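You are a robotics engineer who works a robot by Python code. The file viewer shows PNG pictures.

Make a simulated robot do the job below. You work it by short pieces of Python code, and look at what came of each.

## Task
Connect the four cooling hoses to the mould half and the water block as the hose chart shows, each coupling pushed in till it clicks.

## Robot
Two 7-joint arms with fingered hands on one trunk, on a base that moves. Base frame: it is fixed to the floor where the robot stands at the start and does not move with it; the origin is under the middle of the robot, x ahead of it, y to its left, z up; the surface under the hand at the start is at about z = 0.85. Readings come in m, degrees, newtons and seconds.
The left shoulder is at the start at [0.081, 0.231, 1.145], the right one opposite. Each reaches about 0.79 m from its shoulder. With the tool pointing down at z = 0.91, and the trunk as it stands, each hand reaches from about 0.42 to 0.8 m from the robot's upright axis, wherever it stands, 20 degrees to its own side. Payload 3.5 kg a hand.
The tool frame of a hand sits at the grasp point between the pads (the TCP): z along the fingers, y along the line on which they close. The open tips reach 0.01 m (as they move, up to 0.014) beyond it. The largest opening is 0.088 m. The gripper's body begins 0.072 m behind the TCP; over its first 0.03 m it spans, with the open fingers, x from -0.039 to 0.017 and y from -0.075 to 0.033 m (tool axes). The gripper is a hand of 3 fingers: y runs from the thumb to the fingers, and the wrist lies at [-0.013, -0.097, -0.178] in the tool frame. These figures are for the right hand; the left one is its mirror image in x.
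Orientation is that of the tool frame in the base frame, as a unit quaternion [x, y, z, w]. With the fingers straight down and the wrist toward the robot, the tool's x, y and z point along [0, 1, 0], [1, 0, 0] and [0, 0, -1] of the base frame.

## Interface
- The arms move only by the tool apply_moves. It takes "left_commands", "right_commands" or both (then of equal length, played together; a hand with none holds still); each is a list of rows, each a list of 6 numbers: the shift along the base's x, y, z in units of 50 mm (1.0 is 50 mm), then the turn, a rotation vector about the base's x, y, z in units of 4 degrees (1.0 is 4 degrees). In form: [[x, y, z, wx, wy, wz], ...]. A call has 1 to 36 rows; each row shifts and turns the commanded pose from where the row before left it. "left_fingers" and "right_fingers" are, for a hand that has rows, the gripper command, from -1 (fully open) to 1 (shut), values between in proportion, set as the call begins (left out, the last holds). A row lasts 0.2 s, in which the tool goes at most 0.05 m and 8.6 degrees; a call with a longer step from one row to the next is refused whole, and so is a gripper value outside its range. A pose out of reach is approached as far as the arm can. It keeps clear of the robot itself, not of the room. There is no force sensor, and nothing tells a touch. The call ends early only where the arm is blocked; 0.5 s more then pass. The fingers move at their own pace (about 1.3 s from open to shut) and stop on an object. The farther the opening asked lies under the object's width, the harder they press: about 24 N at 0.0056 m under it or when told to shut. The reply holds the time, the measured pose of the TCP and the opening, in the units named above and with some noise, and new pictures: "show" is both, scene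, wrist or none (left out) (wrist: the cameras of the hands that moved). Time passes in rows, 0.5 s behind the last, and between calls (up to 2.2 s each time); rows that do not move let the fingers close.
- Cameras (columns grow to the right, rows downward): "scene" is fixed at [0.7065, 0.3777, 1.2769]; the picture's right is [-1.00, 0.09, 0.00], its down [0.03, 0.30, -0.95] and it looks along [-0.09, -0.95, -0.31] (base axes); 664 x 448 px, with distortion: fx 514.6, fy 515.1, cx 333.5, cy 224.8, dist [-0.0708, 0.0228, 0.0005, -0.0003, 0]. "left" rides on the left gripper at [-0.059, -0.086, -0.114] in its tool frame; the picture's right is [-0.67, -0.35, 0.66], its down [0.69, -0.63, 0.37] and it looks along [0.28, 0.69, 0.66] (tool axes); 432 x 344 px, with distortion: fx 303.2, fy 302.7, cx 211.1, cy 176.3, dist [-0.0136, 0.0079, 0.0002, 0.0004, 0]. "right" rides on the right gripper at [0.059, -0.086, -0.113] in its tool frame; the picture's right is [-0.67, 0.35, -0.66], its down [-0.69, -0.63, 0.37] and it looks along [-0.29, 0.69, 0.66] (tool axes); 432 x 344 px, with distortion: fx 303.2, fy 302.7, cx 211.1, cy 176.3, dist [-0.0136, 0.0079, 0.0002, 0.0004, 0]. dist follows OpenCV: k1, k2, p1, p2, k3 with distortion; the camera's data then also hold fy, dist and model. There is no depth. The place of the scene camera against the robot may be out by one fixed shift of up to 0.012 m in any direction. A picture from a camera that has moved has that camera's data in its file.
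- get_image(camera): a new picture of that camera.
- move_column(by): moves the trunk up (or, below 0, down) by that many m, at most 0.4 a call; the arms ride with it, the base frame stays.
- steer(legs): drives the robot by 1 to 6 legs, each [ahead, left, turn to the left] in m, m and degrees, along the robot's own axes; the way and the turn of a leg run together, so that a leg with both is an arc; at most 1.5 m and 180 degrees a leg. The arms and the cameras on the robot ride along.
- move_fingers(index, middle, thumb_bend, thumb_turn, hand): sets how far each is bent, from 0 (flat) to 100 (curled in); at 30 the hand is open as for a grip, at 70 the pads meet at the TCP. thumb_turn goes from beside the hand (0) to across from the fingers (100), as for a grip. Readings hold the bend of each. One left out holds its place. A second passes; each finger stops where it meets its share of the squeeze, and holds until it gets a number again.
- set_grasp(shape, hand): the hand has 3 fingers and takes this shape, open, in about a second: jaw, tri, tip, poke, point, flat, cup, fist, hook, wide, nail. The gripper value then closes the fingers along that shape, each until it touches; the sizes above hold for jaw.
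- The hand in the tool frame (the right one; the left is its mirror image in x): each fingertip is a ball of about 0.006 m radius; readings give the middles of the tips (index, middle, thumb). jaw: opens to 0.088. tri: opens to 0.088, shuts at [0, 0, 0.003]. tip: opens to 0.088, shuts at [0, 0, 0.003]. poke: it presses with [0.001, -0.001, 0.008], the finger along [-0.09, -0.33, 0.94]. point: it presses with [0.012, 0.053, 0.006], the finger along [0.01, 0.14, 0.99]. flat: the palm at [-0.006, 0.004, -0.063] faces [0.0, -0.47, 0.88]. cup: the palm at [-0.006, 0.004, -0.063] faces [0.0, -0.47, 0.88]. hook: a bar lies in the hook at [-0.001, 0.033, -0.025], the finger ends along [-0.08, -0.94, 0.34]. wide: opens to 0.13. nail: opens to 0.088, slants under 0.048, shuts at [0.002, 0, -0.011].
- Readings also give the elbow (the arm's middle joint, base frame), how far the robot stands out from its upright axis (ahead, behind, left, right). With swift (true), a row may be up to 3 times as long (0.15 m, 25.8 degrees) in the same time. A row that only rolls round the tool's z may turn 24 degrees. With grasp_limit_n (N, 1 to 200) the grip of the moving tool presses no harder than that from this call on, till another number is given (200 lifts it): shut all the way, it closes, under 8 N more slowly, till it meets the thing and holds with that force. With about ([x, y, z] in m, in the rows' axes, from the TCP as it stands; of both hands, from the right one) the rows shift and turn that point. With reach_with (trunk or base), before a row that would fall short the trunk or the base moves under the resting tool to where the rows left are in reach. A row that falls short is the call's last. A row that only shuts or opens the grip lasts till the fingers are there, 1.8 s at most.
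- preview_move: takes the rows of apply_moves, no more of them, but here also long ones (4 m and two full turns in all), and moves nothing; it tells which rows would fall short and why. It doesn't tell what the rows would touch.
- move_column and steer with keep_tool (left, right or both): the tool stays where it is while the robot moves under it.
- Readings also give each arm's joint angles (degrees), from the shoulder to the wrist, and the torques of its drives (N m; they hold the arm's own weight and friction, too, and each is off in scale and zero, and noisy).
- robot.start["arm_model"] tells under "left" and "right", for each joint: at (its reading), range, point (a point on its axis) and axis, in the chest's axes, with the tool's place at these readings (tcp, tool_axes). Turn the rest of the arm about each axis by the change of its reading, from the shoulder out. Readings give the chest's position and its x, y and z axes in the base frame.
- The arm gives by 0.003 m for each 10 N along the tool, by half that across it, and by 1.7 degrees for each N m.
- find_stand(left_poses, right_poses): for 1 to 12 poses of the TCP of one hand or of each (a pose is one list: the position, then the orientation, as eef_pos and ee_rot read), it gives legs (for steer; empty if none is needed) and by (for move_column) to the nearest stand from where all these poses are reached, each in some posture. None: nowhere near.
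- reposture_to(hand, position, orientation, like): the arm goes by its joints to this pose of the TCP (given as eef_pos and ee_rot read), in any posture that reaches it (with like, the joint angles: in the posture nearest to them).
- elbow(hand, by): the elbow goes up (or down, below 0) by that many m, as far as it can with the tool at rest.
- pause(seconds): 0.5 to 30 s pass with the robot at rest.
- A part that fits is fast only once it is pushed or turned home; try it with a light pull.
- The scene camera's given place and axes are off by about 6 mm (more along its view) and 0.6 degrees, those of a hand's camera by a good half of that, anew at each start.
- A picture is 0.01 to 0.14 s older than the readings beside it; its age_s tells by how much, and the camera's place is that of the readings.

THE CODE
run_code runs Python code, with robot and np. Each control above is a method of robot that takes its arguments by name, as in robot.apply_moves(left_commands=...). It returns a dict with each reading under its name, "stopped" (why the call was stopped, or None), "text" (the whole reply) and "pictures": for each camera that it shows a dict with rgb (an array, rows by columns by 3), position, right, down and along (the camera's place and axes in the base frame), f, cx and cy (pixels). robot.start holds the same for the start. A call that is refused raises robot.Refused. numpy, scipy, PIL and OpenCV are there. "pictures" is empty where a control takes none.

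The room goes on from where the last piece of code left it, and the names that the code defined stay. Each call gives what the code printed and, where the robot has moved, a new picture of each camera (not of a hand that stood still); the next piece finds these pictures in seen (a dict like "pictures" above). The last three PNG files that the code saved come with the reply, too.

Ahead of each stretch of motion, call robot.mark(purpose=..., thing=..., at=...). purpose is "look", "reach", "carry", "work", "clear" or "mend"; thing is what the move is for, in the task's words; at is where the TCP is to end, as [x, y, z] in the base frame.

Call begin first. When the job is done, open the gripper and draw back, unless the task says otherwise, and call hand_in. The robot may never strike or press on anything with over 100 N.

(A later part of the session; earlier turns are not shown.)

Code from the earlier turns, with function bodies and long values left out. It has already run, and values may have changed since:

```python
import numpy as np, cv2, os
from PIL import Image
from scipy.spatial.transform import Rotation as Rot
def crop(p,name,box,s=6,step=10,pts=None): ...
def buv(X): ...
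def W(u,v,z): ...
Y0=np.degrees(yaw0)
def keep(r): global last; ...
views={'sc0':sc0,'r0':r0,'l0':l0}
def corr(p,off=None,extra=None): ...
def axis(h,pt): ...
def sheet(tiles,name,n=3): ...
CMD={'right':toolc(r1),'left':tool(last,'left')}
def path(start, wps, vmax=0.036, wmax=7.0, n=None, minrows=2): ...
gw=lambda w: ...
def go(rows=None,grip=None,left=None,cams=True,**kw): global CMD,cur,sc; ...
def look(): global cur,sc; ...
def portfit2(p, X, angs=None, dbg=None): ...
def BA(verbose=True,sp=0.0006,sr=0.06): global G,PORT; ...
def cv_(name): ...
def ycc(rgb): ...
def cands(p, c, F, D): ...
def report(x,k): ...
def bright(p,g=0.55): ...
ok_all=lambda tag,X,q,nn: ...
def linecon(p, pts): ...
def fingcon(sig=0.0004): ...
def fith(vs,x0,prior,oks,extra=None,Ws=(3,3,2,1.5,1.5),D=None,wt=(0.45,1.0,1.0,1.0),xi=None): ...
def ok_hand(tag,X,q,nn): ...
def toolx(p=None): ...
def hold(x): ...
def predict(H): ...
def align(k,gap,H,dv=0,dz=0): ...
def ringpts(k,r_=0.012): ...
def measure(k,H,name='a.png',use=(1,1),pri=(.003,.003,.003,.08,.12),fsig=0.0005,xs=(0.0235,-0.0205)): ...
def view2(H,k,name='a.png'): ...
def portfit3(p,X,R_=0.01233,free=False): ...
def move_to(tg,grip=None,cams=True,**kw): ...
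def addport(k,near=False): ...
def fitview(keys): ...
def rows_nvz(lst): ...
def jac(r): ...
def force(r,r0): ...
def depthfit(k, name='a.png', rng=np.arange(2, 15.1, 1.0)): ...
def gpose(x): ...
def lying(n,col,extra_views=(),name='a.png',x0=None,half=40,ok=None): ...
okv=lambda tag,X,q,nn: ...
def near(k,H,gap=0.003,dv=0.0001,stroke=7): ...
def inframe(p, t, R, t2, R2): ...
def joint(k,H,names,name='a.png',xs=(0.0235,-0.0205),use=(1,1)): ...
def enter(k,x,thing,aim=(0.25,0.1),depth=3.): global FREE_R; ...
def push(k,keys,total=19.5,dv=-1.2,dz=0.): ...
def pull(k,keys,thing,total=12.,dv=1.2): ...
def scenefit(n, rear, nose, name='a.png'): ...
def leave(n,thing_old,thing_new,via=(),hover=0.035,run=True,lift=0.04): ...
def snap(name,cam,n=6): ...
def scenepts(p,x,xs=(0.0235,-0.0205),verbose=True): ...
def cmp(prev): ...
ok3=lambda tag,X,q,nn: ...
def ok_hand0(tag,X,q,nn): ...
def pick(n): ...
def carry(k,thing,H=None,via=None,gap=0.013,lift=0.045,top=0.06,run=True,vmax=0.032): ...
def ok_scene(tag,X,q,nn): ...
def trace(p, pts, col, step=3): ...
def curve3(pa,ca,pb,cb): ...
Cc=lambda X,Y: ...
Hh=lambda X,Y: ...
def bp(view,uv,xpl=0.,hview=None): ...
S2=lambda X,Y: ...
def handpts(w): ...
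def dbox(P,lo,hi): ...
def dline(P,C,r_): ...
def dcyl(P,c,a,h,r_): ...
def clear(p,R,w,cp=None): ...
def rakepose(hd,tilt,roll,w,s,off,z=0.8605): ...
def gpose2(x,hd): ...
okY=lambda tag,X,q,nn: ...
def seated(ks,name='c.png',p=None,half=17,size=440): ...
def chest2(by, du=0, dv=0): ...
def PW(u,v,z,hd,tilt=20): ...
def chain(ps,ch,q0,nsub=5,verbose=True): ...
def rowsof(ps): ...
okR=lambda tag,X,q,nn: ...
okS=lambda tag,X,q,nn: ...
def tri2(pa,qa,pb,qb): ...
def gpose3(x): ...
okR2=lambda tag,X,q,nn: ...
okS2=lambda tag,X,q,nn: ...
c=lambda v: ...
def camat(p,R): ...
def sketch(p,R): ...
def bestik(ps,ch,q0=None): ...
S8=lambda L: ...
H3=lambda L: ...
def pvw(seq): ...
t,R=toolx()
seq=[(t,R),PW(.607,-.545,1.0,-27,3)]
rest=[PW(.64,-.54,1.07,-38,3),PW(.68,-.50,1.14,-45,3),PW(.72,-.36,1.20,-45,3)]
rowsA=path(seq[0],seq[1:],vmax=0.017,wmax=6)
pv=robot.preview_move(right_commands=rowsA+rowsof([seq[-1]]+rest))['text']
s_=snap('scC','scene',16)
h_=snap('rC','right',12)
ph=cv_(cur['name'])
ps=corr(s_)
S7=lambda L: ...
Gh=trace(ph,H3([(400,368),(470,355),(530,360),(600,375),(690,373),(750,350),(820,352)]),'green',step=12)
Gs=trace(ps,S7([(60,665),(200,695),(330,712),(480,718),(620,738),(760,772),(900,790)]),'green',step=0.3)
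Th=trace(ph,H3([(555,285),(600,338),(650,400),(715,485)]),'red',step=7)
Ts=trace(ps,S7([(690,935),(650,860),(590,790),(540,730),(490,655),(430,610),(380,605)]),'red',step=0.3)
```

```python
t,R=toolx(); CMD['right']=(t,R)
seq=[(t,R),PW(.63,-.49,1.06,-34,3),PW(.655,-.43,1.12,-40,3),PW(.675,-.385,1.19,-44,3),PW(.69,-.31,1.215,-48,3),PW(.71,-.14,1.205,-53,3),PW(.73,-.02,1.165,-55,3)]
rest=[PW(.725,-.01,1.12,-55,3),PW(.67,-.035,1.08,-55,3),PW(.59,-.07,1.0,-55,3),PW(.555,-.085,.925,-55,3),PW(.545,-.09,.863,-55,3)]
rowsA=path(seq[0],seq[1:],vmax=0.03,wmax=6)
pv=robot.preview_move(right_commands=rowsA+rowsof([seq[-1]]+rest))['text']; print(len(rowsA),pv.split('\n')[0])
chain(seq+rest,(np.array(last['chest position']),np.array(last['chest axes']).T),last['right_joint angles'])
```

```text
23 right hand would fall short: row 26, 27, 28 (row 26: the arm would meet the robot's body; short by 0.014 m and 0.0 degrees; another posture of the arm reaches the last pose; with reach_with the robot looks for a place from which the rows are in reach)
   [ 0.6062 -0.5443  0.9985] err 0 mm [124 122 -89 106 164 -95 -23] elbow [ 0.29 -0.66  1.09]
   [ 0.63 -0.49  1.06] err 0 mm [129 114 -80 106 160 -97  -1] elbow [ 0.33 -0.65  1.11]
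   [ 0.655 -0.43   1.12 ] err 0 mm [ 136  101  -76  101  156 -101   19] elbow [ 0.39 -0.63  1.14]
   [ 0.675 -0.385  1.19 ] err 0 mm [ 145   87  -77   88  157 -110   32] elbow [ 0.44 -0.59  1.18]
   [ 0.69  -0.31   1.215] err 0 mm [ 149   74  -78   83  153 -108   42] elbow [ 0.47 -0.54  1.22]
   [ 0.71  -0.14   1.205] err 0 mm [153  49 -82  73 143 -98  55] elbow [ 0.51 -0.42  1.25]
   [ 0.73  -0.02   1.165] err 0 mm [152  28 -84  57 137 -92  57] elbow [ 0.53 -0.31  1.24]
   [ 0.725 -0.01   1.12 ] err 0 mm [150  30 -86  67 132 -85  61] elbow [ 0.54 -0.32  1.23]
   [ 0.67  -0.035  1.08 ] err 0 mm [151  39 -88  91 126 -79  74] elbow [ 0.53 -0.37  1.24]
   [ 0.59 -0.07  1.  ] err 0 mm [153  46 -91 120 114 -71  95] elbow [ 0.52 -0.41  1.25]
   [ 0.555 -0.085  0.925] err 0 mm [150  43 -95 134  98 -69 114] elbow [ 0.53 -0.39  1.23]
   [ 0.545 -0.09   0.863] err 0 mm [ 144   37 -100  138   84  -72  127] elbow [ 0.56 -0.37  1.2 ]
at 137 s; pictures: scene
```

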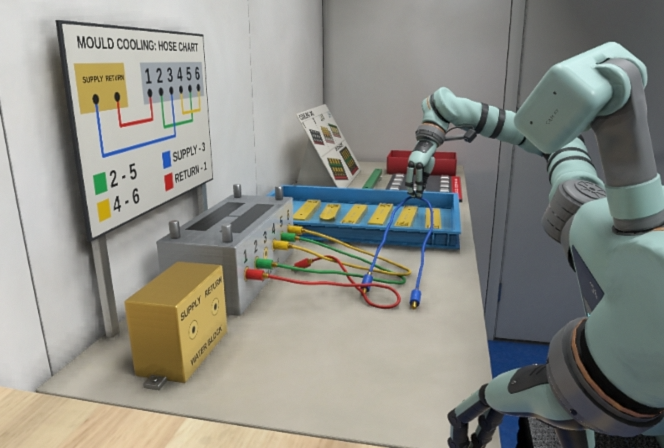

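```python
seq=[(t,R),PW(.63,-.49,1.06,-34,3),PW(.655,-.43,1.12,-40,3),PW(.675,-.385,1.19,-44,3),PW(.69,-.31,1.215,-46,3),PW(.72,-.14,1.205,-48,3),PW(.745,-.025,1.165,-48,3)]
rest=[PW(.745,-.015,1.12,-48,3),PW(.70,-.035,1.08,-47,3),PW(.625,-.07,1.0,-45,3),PW(.59,-.085,.925,-43,3),PW(.578,-.09,.863,-42,3)]
rowsA=path(seq[0],seq[1:],vmax=0.03,wmax=6)
pv=robot.preview_move(right_commands=rowsA+rowsof([seq[-1]]+rest))['text']; print(len(rowsA),pv.split('\n')[0])
if pv.startswith('every'):
    robot.mark(purpose='carry',thing='blue hose to the free part of the bench',at=list(map(float,rest[-1][0])))
    r=go(rowsA); fitview([])
    Image.fromarray(sc['rgb']).resize((1328,896),Image.BICUBIC).save('a.png')
```

```text
23 every row is in reach
  moving right 123
  moving right 119
  moving right 125
  moving right 122
  moving scene 139
  moving scene 133
  moving scene 140
  moving scene 138
r70 t 142.5 stopped None uvz [ 0.7444 -0.026   1.166 ] err mm [-0.6 -1.   1. ] deg [-0.28 -0.22  0.23] w 0.0002
  tips [[0.0044, 0.0022, 0.0028], [-0.0087, 0.0033, 0.0038], [-0.0012, -0.0069, 0.004]] q [149.2, 28.8, -80.1, 54.2, 137.5, -92.9, 47.4] tau [13.16, 5.71, 4.05, -2.87, -0.1, 0.2, 0.03]
view fix mm [ 0.41  0.38 -0.34] cost 0.0
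at 147 s; pictures: scene, right, a.png
```

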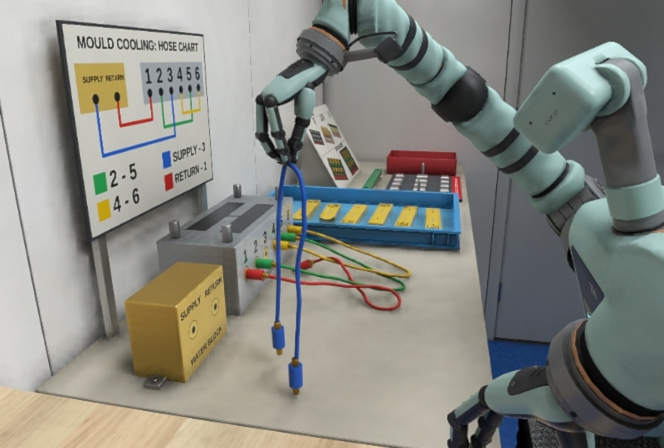

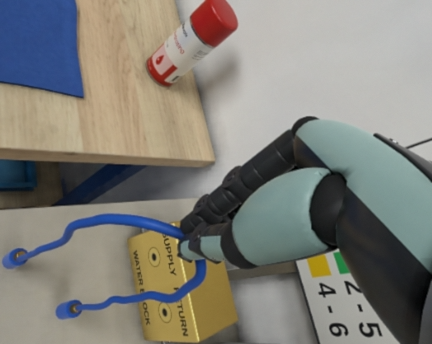

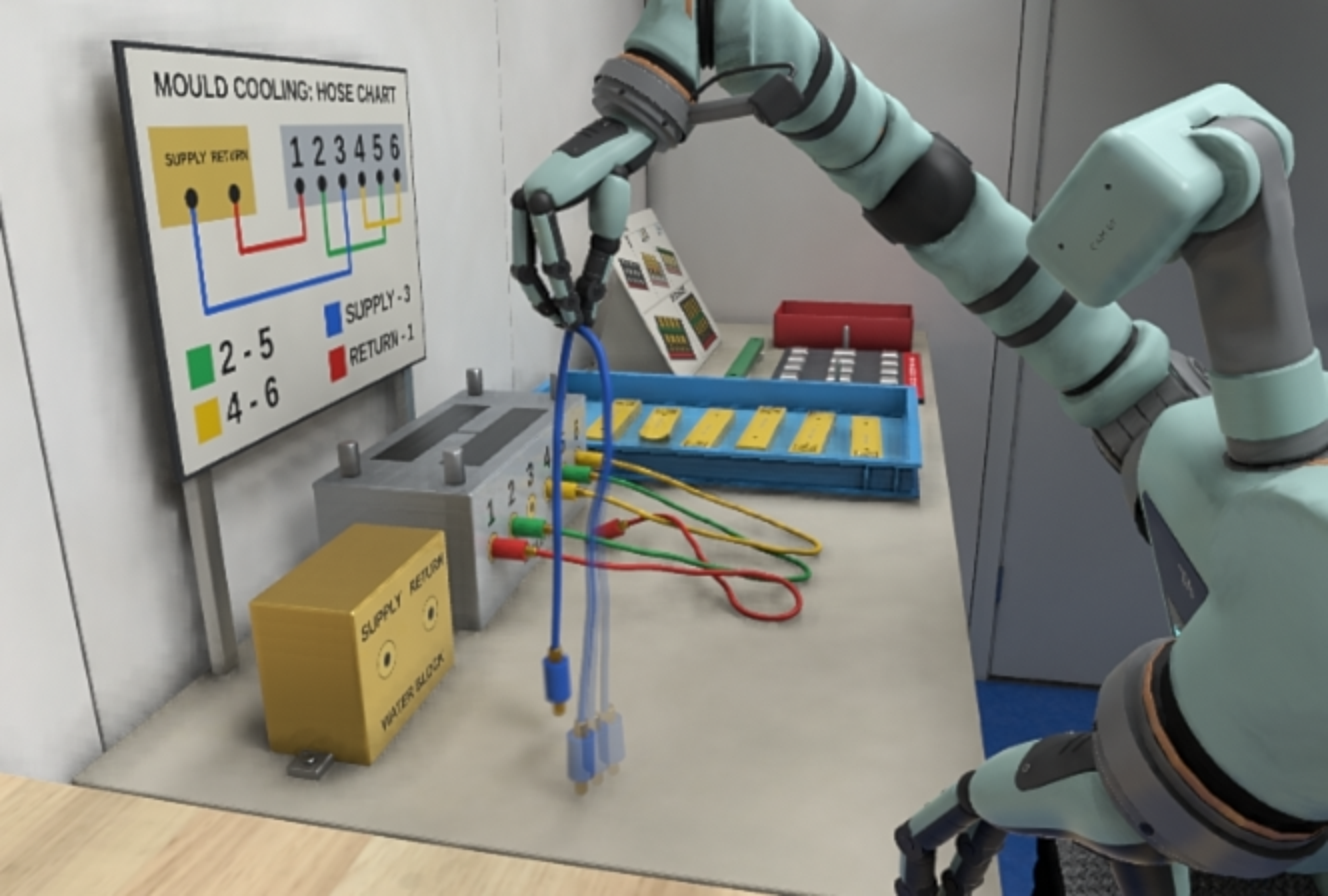

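```python
a_=snap('scD','scene',1); b_=snap('rD','right',1)
pa,pb=corr(seen['scene']|{'cam':'scene'}),corr(seen['right']|{'cam':'right'})
for nm,qs,qh in [('B1',(278.5,340),(67,311)),('B2',(295.5,376),(12,260))]:
    X,e=tri2(pa,qs,pb,qh); print(nm,buv(X),round(e,4))
t,R=toolx()
seq=[(t,R),PW(.785,-.005,1.15,-50,3),PW(.785,-.005,1.125,-50,3),PW(.74,-.018,1.105,-49,3),PW(.68,-.034,1.06,-47,3),PW(.625,-.048,.995,-45,3),PW(.59,-.057,.925,-43,3),PW(.578,-.06,.872,-42,3)]
rowsA=path(seq[0],seq[1:],vmax=0.03,wmax=6)
print(len(rowsA),robot.preview_move(right_commands=rowsA+rowsof([seq[-1],PW(.585,-.07,.91,-38,3),PW(.65,-.22,.93,-20,3),PW(.668,-.266,.862,-20,3)]))['text'].split('\n')[0])
```

```text
B1 [ 0.7766 -0.0643  0.893 ] 0.0016
B2 [0.731  0.0042 0.8833] 0.0005
16 every row is in reach
at 150 s; pictures: scene
```

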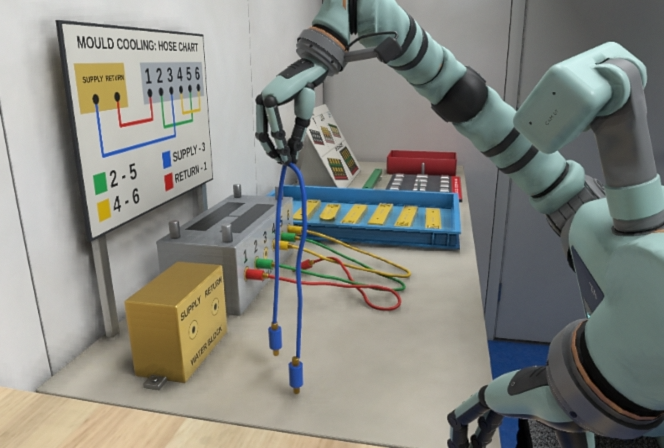

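```python
t,R=toolx()
def arc(nose,end,angs,hs,rad=0.298):
    d=np.array(end)-np.array(nose); d/=np.linalg.norm(d)
    return [PW(*(np.array(nose)+d*rad*np.cos(np.radians(a))),0.858+rad*np.sin(np.radians(a)),h,3) for a,h in zip(angs,hs)]
for h1 in (-42,-32,-22):
    seq=[(t,R),PW(.80,.012,1.17,-50,3)]+arc((.805,.015),(.52,-.06),(88,75,58,40,22,3),np.linspace(-50,h1,6))
    rowsA=path(seq[0],seq[1:],vmax=0.032,wmax=6)
    print(h1,buv(seq[-1][0]),len(rowsA),robot.preview_move(right_commands=rowsA+rowsof([seq[-1],(seq[-1][0]+[0,0,.04],seq[-1][1]),PW(.65,-.22,.93,-20,3),PW(.668,-.266,.862,-20,3)]))['text'].split('\n')[0][:170])
```

```text
-42 [ 0.5172 -0.0607  0.8736] 18 right hand would fall short: row 2, 3, 4, 12, 13, 14, 15, 16, 17, 18, 19, 20, 21 (row 2: the arm is stretched; short by 0.009 m and 0.0 degrees; another posture of the ar
-32 [ 0.5172 -0.0607  0.8736] 18 right hand would fall short: row 2, 3, 4, 12, 13, 14, 15, 16, 17, 18, 19, 20, 21 (row 2: the arm is stretched; short by 0.009 m and 0.0 degrees; another posture of the ar
-22 [ 0.5172 -0.0607  0.8736] 18 right hand would fall short: row 2, 3, 4, 12, 13, 14, 15, 16, 17, 18, 19, 20 (row 2: the arm is stretched; short by 0.009 m and 0.0 degrees; another posture of the arm re
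at 153 s; pictures: scene
```

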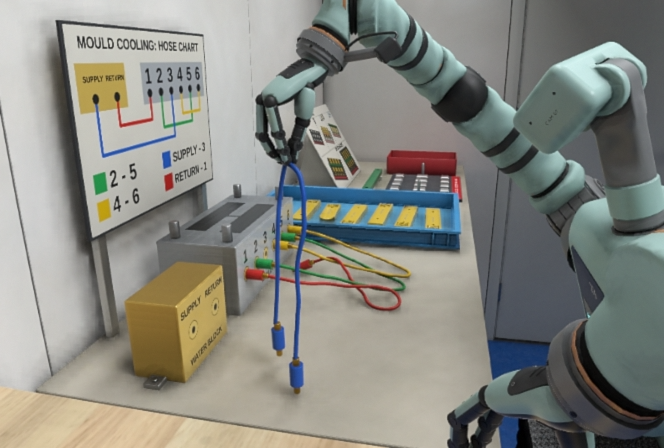

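```python
def PWr(u,v,z,hd,tilt,roll=0):
    p,R_=PW(u,v,z,hd,tilt); a=axis(np.radians(hd+Y0),0); return p,Rot.from_rotvec(a*np.radians(roll)).as_matrix()@R_
def arc(nose,end,angs,hs,ts,rs,rad=0.298):
    d=np.array(end)-np.array(nose); d/=np.linalg.norm(d)
    return [PWr(*(np.array(nose)+d*rad*np.cos(np.radians(a))),0.858+rad*np.sin(np.radians(a)),h,tt,rr) for a,h,tt,rr in zip(angs,hs,ts,rs)]
for h1,t1,r1 in [(-45,3,-20),(-45,3,-30),(-35,-10,-20),(-30,-15,-15),(-45,3,20)]:
    seq=[(t,R),PWr(.80,.012,1.17,-50,3,12)]+arc((.81,.018),(.54,-.085),(89,75,58,40,22,4),np.linspace(-50,h1,6),np.linspace(3,t1,6),np.r_[12,np.linspace(4,r1,4),r1])
    rowsA=path(seq[0],seq[1:],vmax=0.032,wmax=6.5)
    print(h1,t1,r1,buv(seq[-1][0]),np.round(buv(seq[-1][1][:,2]),2),len(rowsA),robot.preview_move(right_commands=rowsA+rowsof([seq[-1],(seq[-1][0]+[0,0,.04],seq[-1][1]),PW(.65,-.22,.93,-20,3),PW(.668,-.266,.862,-20,3)]))['text'].split('\n')[0][:170])
```

```text
-45 3 -20 [ 0.5322 -0.088   0.8788] [-0.2  -0.28 -0.94] 18 every row is in reach
-45 3 -30 [ 0.5322 -0.088   0.8788] [-0.32 -0.39 -0.86] 18 every row is in reach
-35 -10 -20 [ 0.5322 -0.088   0.8788] [-0.34 -0.18 -0.93] 18 every row is in reach
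-30 -15 -15 [ 0.5322 -0.088   0.8788] [-0.35 -0.09 -0.93] 18 every row is in reach
-45 3 20 [ 0.5322 -0.088   0.8788] [ 0.28  0.2  -0.94] 18 right hand would fall short: row 11, 12, 13, 14, 15, 16, 17, 18, 19, 20 (row 11: the arm would meet the robot's body; short by 0.011 m and 1.0 degrees; another posture of
at 156 s; pictures: scene
```

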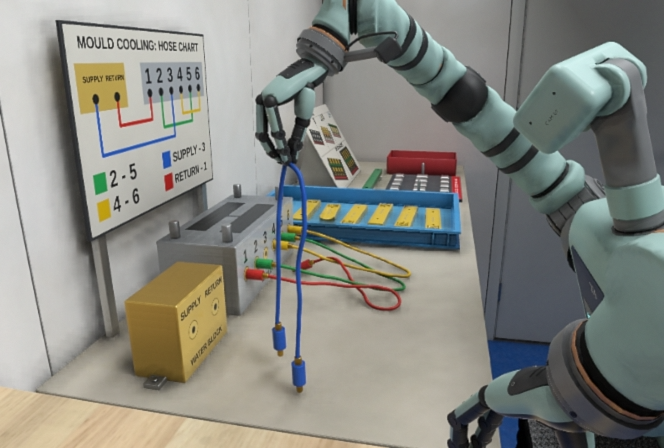

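```python
t,R=toolx(); CMD['right']=(t,R); h1,t1,r1=-45,3,-20
seq=[(t,R),PWr(.80,.012,1.171,-50,3,12)]+arc((.81,.018),(.54,-.075),(89,75,58,40,22,7),np.linspace(-50,h1,6),np.linspace(3,t1,6),np.r_[12,np.linspace(4,r1,4),r1])
rowsA=path(seq[0],seq[1:],vmax=0.03,wmax=6.5)
pv=robot.preview_move(right_commands=rowsA)['text']; print(len(rowsA),pv.split('\n')[0])
if pv.startswith('every'):
    robot.mark(purpose='carry',thing='blue hose to the free part of the bench',at=list(map(float,seq[-1][0])))
    r=go(rowsA); fitview([])
    Image.fromarray(sc['rgb']).resize((1328,896),Image.BICUBIC).save('a.png')
```

```text
19 every row is in reach
r71 t 160.9 stopped None uvz [ 0.5302 -0.0774  0.8938] err mm [-0.2  0.9 -0.5] deg [-0.15  0.33 -0.08] w 0.0002
  tips [[0.0044, 0.0022, 0.0028], [-0.0087, 0.0033, 0.0038], [-0.0012, -0.0069, 0.004]] q [144.4, 36.3, -93.3, 122.1, 120.5, -69.4, 86.6] tau [9.7, 4.57, 4.3, -2.56, -0.21, 0.06, 0.0]
view fix mm [0.55 0.01 0.23] cost 0.0
at 161 s; pictures: scene, right, a.png
```

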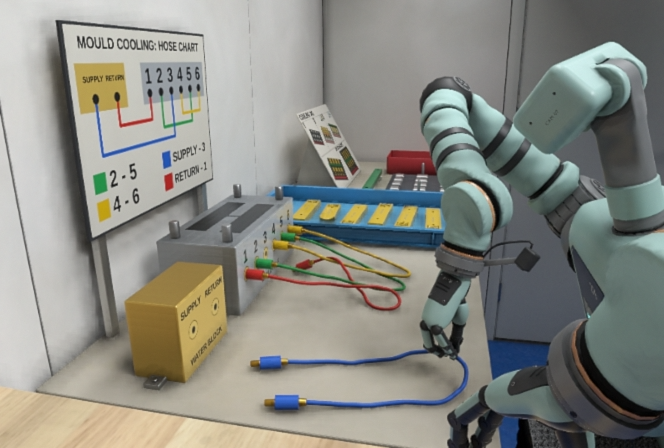

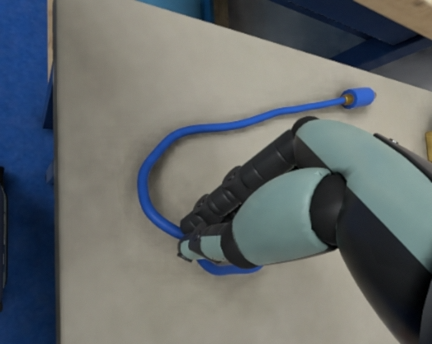

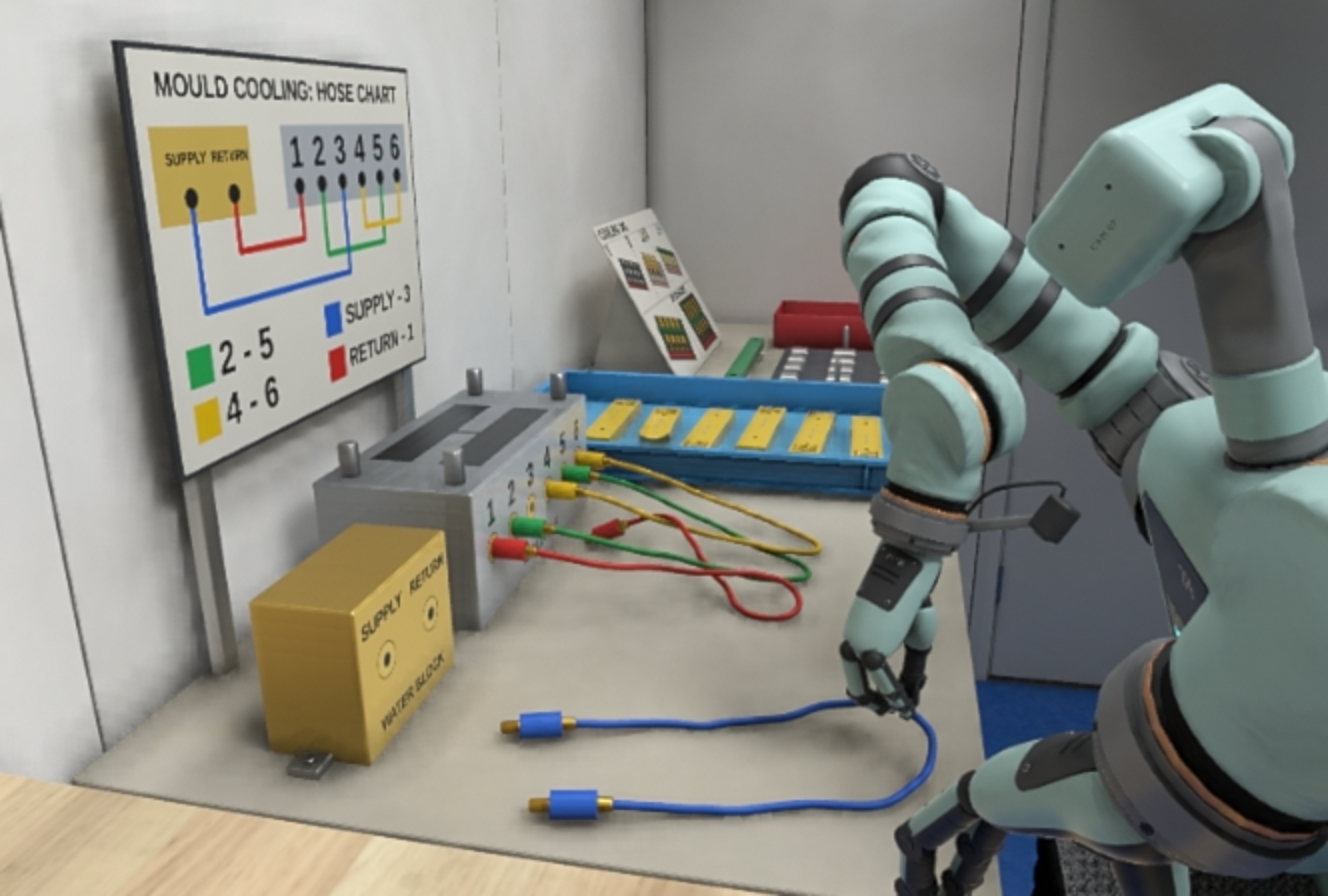

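```python
t,R=toolx(); CMD['right']=(t,R)
tg=PW(.738,-.366,.93,-45,15)
seq=[(t,R),(t+[0,0,0.025]+W(0.005,-0.005,0),R),PWr(.62,-.20,.96,-45,9,-8),PW(.72,-.345,.955,-45,15),tg]
rest=[PW(.738,-.366,.89,-45,15),PW(.73,-.365,.97,-35,15),PW(.715,-.345,.96,0,10),PW(.715,-.345,.868,3,0),PW(.70,-.26,.868,20,0),PW(.70,-.18,.868,25,0)]
rowsA=path(seq[0],seq[1:],vmax=0.036,wmax=7)
pv=robot.preview_move(right_commands=rowsA+rowsof([tg]+rest))['text']; print(len(rowsA),pv.split('\n')[0])
if pv.startswith('every'):
    robot.mark(purpose='clear',thing='blue hose',at=list(map(float,t))); go([[0]*6],grip=gw(0.022),cams=False)
    robot.mark(purpose='reach',thing='red hose (to pass its end back under the other hoses)',at=list(map(float,rest[0][0])))
    r=go(rowsA); fitview([])
    Image.fromarray(cur['rgb']).resize((1296,1032),Image.BICUBIC).save('a.png')
    crop(snap('scA','scene',16),'b.png',(255,215,425,345),8)
```

```text
13 every row is in reach
r72 t 165.3 stopped None uvz [ 0.7396 -0.3665  0.9308] err mm [ 1.6 -0.5  0.8] deg [0.25 0.04 0.12] w 0.0238
  tips [[0.0042, 0.0169, 0.0036], [-0.0095, 0.0173, 0.0029], [0.0002, -0.0178, 0.0016]] q [122.0, 91.4, -92.1, 120.2, 103.9, -58.6, 25.8] tau [9.39, 0.53, 5.93, -2.21, -0.06, 0.13, 0.01]
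view fix mm [-0.59 -0.11 -0.31] cost 0.0
at 165 s; pictures: scene, right, a.png, b.png
```

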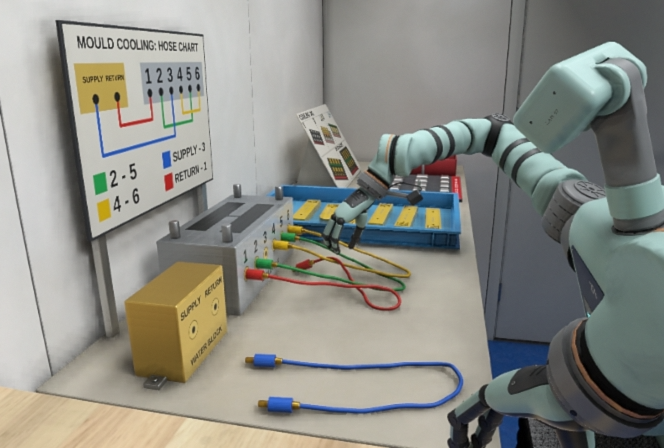

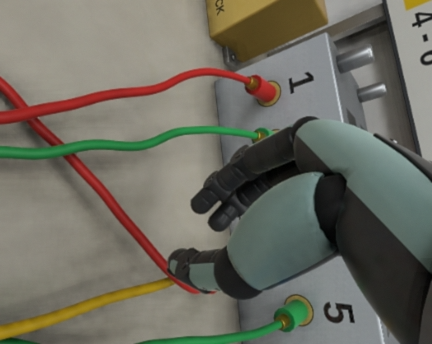

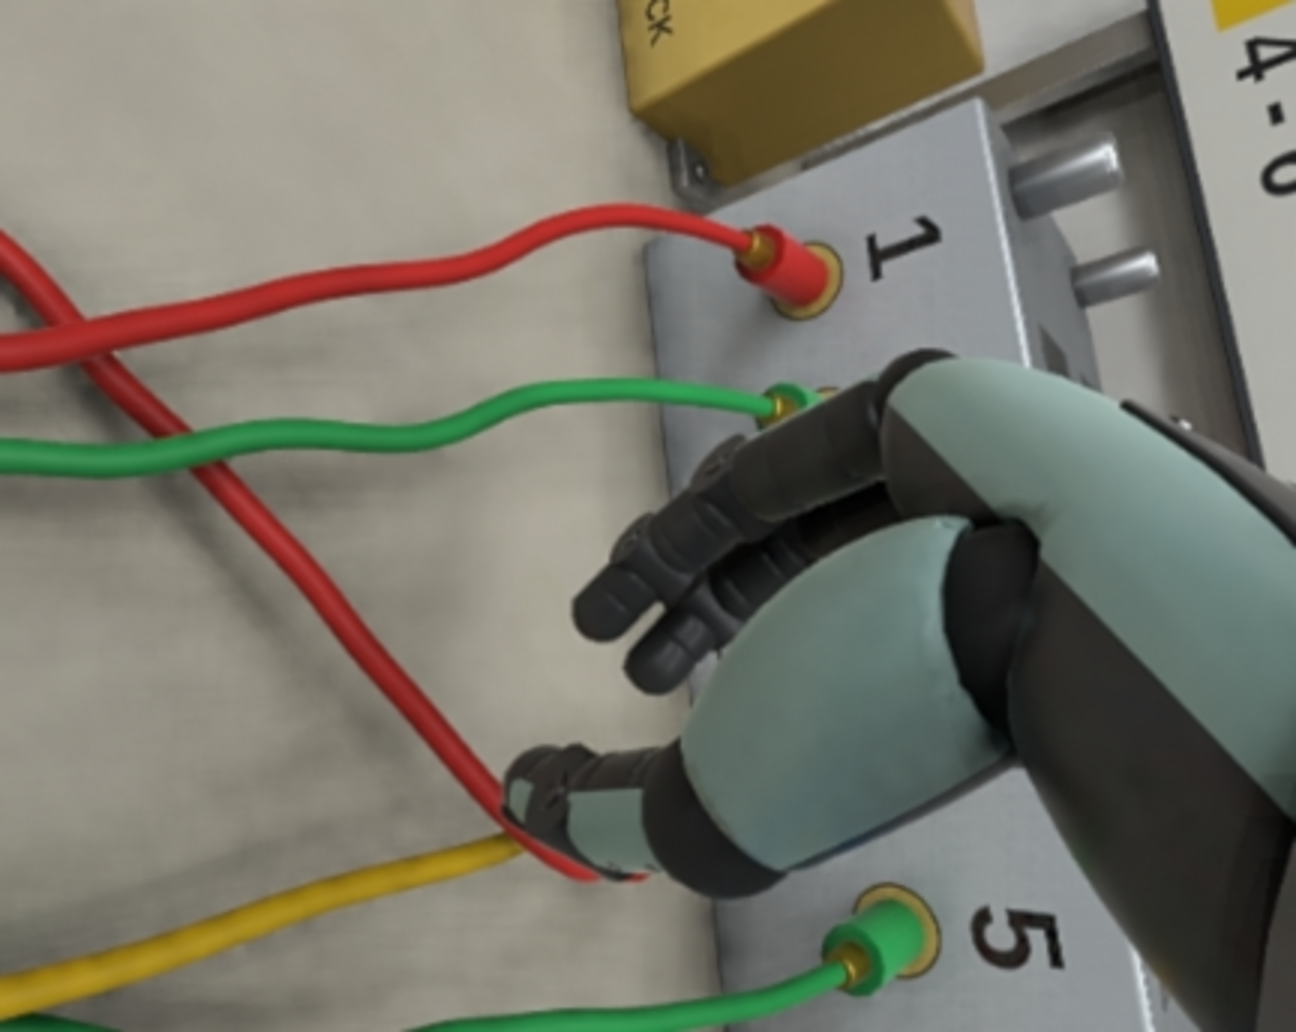

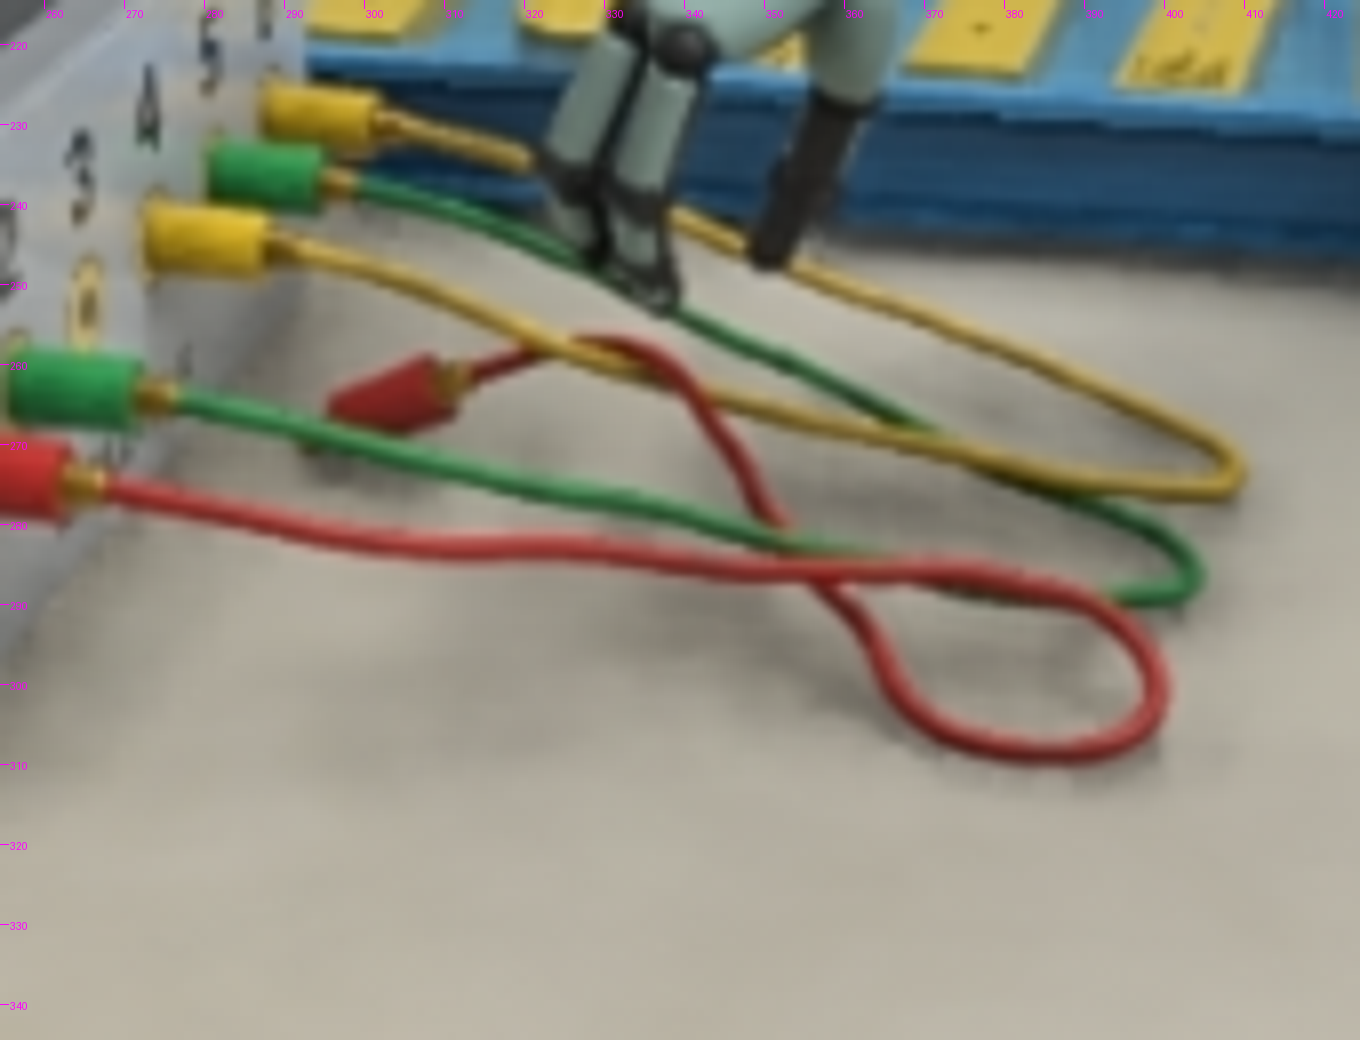

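```python
ph=cv_(cur['name']); ps=corr(views['scA'])
Th=trace(ph,H3([(115,378),(170,428),(230,492),(310,578),(380,675),(450,760),(500,815),(545,855),(585,874)]),'red',step=9)
Ts=trace(ps,S8([(870,635),(835,598),(780,530),(745,465),(710,410),(670,360),(625,343),(580,343)]),'red',step=0.25)
cT=curve3(ph,Th,ps,Ts); print(np.round(cT,4))
Gh=trace(ph,H3([(20,457),(130,460),(230,440),(330,435),(430,432),(530,395),(650,392),(750,403)]),'green',step=20)
Gs=trace(ps,S8([(190,402),(300,425),(400,452),(520,485),(650,508),(760,538),(850,556)]),'green',step=0.3)
print(np.round(curve3(ph,Gh,ps,Gs),3))
Yh=trace(ph,H3([(20,995),(150,950),(300,900),(420,868),(500,848)]),'yellow',step=20)
Ys=trace(ps,S8([(400,275),(500,320),(600,362),(700,392),(800,418),(900,445),(1050,480)]),'yellow',step=0.3)
print(np.round(curve3(ph,Yh,ps,Ys),3))
```

```text
[[ 0.6905 -0.3022  0.8673  0.158 ]
 [ 0.6928 -0.306   0.8693  0.1966]
 [ 0.6949 -0.3097  0.8724  0.1392]
 [ 0.6986 -0.312   0.8735  0.147 ]
 [ 0.7006 -0.3172  0.8716  0.0933]
 [ 0.7053 -0.3191  0.8712  0.2   ]
 [ 0.7104 -0.3214  0.8699  0.0177]
 [ 0.7145 -0.3247  0.8691  0.205 ]
 [ 0.7124 -0.3305  0.8784  0.1159]
 [ 0.716  -0.3339  0.8787  0.0873]
 [ 0.7195 -0.3376  0.8791  0.2295]
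 [ 0.7223 -0.3416  0.8804  0.2085]
 [ 0.7242 -0.3461  0.8823  0.0868]
 [ 0.7267 -0.3503  0.8836  0.0426]
 [ 0.7291 -0.3547  0.885   0.1579]
 [ 0.7321 -0.3589  0.8859  0.0709]
 [ 0.7351 -0.3631  0.8869  0.078 ]
 [ 0.7375 -0.3673  0.8889  0.1896]
 [ 0.7404 -0.3716  0.8902  0.0894]
 [ 0.7439 -0.3759  0.8909  0.1509]
 [ 0.7474 -0.3802  0.8918  0.1068]
 [ 0.7508 -0.3846  0.8929  0.0215]
 [ 0.7542 -0.39    0.8928  0.1245]
 [ 0.7595 -0.3942  0.8933  0.0441]
 [ 0.7665 -0.3985  0.8928  0.1309]
 [ 0.7759 -0.4031  0.8909  0.0765]]
[[ 0.674 -0.32   0.871 12.149]
 [ 0.682 -0.321  0.873  7.812]
 [ 0.69  -0.319  0.877  3.323]
 [ 0.698 -0.317  0.881  0.142]
 [ 0.709 -0.313  0.881  0.111]
 [ 0.72  -0.311  0.884  0.207]
 [ 0.732 -0.311  0.887  0.232]
 [ 0.745 -0.308  0.89   0.186]
 [ 0.758 -0.302  0.894  0.145]
 [ 0.773 -0.296  0.899  0.156]
 [ 0.79  -0.292  0.904  0.177]
 [ 0.812 -0.289  0.908  0.069]
 [ 0.833 -0.289  0.914  0.053]]
[[ 0.677 -0.402  0.869  0.213]
 [ 0.684 -0.401  0.871  0.07 ]
 [ 0.691 -0.4    0.873  0.118]
 [ 0.699 -0.399  0.874  0.137]
 [ 0.709 -0.398  0.875  0.101]
 [ 0.718 -0.397  0.877  0.134]
 [ 0.729 -0.397  0.88   0.126]
 [ 0.742 -0.397  0.881  0.106]
 [ 0.752 -0.396  0.887  0.18 ]]
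at 165 s; pictures: none, as the robot has not moved
```

```python
tg=PW(.7375,-.3675,.8908,-52,14)
r=move_to(tg,vmax=0.016); fitview([]); t,R=toolx()
Tp=np.array([W(*q[:3]) for q in cT[14:22]]); print('hose in tool frame mm\n',np.round((Tp-t)@R*1e3,1))
c1=np.array(Image.fromarray(cur['rgb']).crop((130,160,270,300)).resize((600,600),Image.BICUBIC))
off=np.array([np.interp(0,((Tp-t)@R)[::-1,0],((Tp-t)@R)[::-1,k]) for k in (1,2)]); print(off)
if abs(off[0])<0.005 and -0.001<off[1]<0.0042:
    r=go([[0]*6],grip=gw(0.0008)); fitview([])
c2=np.array(Image.fromarray(cur['rgb']).crop((130,160,270,300)).resize((600,600),Image.BICUBIC))
sheet([c1,c2],'a.png',2)
```

```text
r73 t 166.5 stopped None uvz [ 0.7379 -0.3679  0.891 ] err mm [ 0.4 -0.4  0.2] deg [-0.15 -0.39 -0.24] w 0.0238
  tips [[0.0042, 0.0169, 0.0036], [-0.0095, 0.0173, 0.0029], [0.0002, -0.0178, 0.0016]] q [117.9, 90.0, -94.1, 123.8, 90.6, -57.5, 41.4] tau [8.98, 1.68, 5.57, -1.43, -0.22, 0.16, 0.07]
view fix mm [-0.36 -0.47 -0.07] cost 0.0
hose in tool frame mm
 [[ 16.2   1.    1.8]
 [ 11.    0.8   2.3]
 [  5.7   0.6   2.6]
 [  0.6  -0.1   1.8]
 [ -4.7  -0.4   1.8]
 [-10.3  -0.3   2.5]
 [-15.9  -0.1   3. ]
 [-21.6  -0.1   3.4]]
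[-0.0001  0.0018]
r74 t 168.0 stopped None uvz [ 0.7378 -0.3679  0.8912] err mm [ 0.3 -0.4  0.4] deg [-0.16 -0.4  -0.18] w 0.0
  tips [[0.0058, 0.0042, 0.0048], [-0.0099, 0.0043, 0.0048], [-0.0004, -0.0095, 0.0041]] q [118.0, 90.0, -94.1, 123.8, 90.6, -57.5, 41.3] tau [9.07, 1.24, 5.67, -1.67, -0.19, 0.17, 0.04]
view fix mm [-0.36 -0.5  -0.12] cost 0.0
at 168 s; pictures: scene, right, a.png
```

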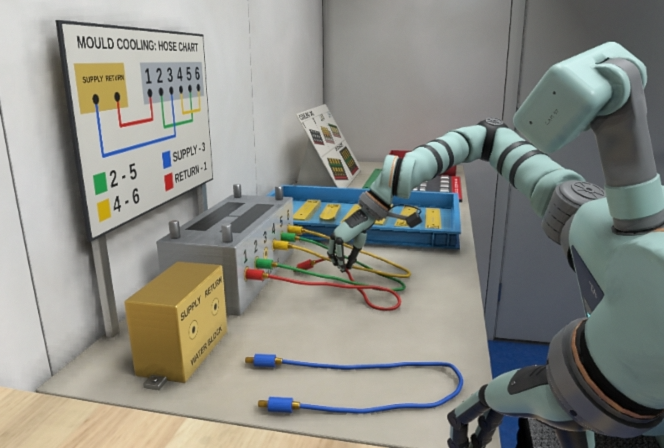

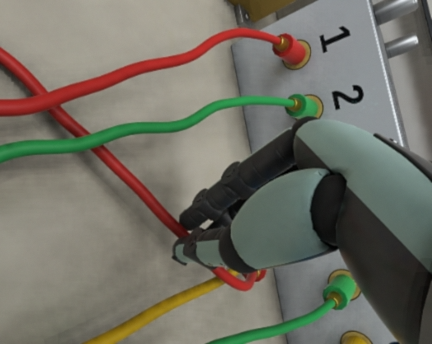

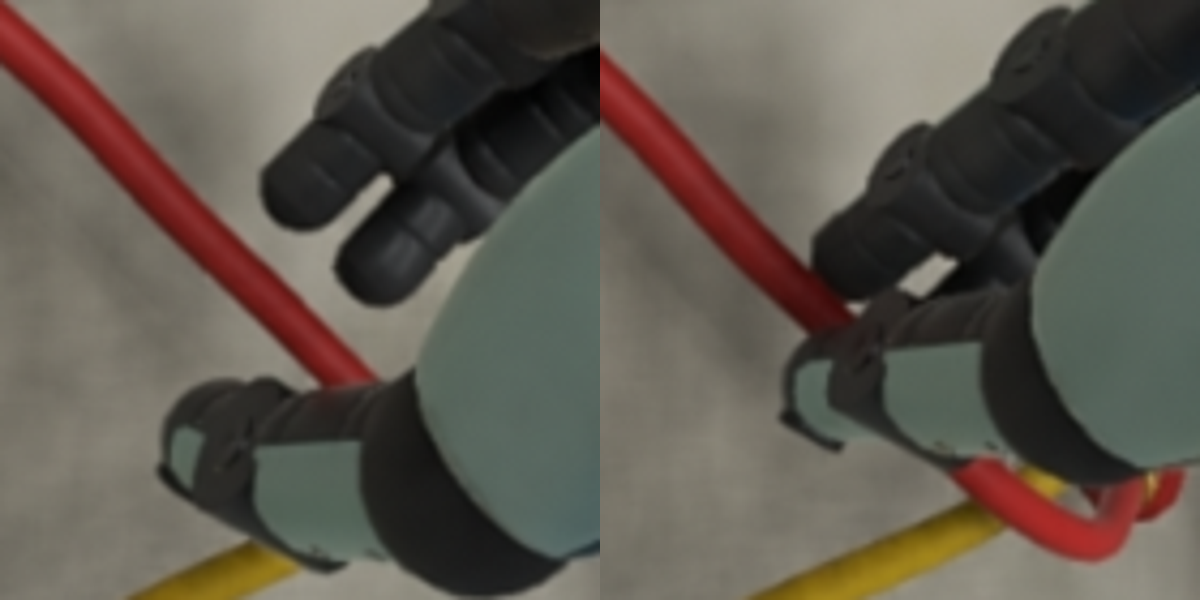

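```python
t,R=toolx(); CMD['right']=(t,R)
seq=[(t,R),PW(.735,-.368,.93,-52,20),PW(.728,-.364,.965,-45,24),PW(.715,-.348,.965,-22,20)]
rowsA=path(seq[0],seq[1:],vmax=0.02,wmax=5)
pv=robot.preview_move(right_commands=rowsA)['text']; print(len(rowsA),pv.split('\n')[0])
if pv.startswith('every'):
    robot.mark(purpose='work',thing='red hose (pass its end back under the other hoses)',at=list(map(float,W(.70,-.19,.868))))
    r=go(rowsA); fitview([])
    Image.fromarray(cur['rgb']).resize((1296,1032),Image.BICUBIC).save('a.png')
    crop(sc,'b.png',(255,195,425,325),8)
```

```text
10 every row is in reach
r75 t 170.4 stopped None uvz [ 0.7145 -0.3481  0.9643] err mm [-0.5 -0.1 -0.7] deg [ 0.21  0.37 -0.31] w 0.0
  tips [[0.0058, 0.0042, 0.0048], [-0.0101, 0.0022, 0.0045], [0.0009, -0.0082, 0.0036]] q [124.5, 94.7, -88.4, 120.8, 121.8, -57.9, -5.8] tau [8.03, 0.09, 5.46, -1.93, -0.05, 0.36, 0.07]
view fix mm [ 0.03 -0.09 -0.52] cost 0.0
at 170 s; pictures: scene, right, a.png, b.png
```

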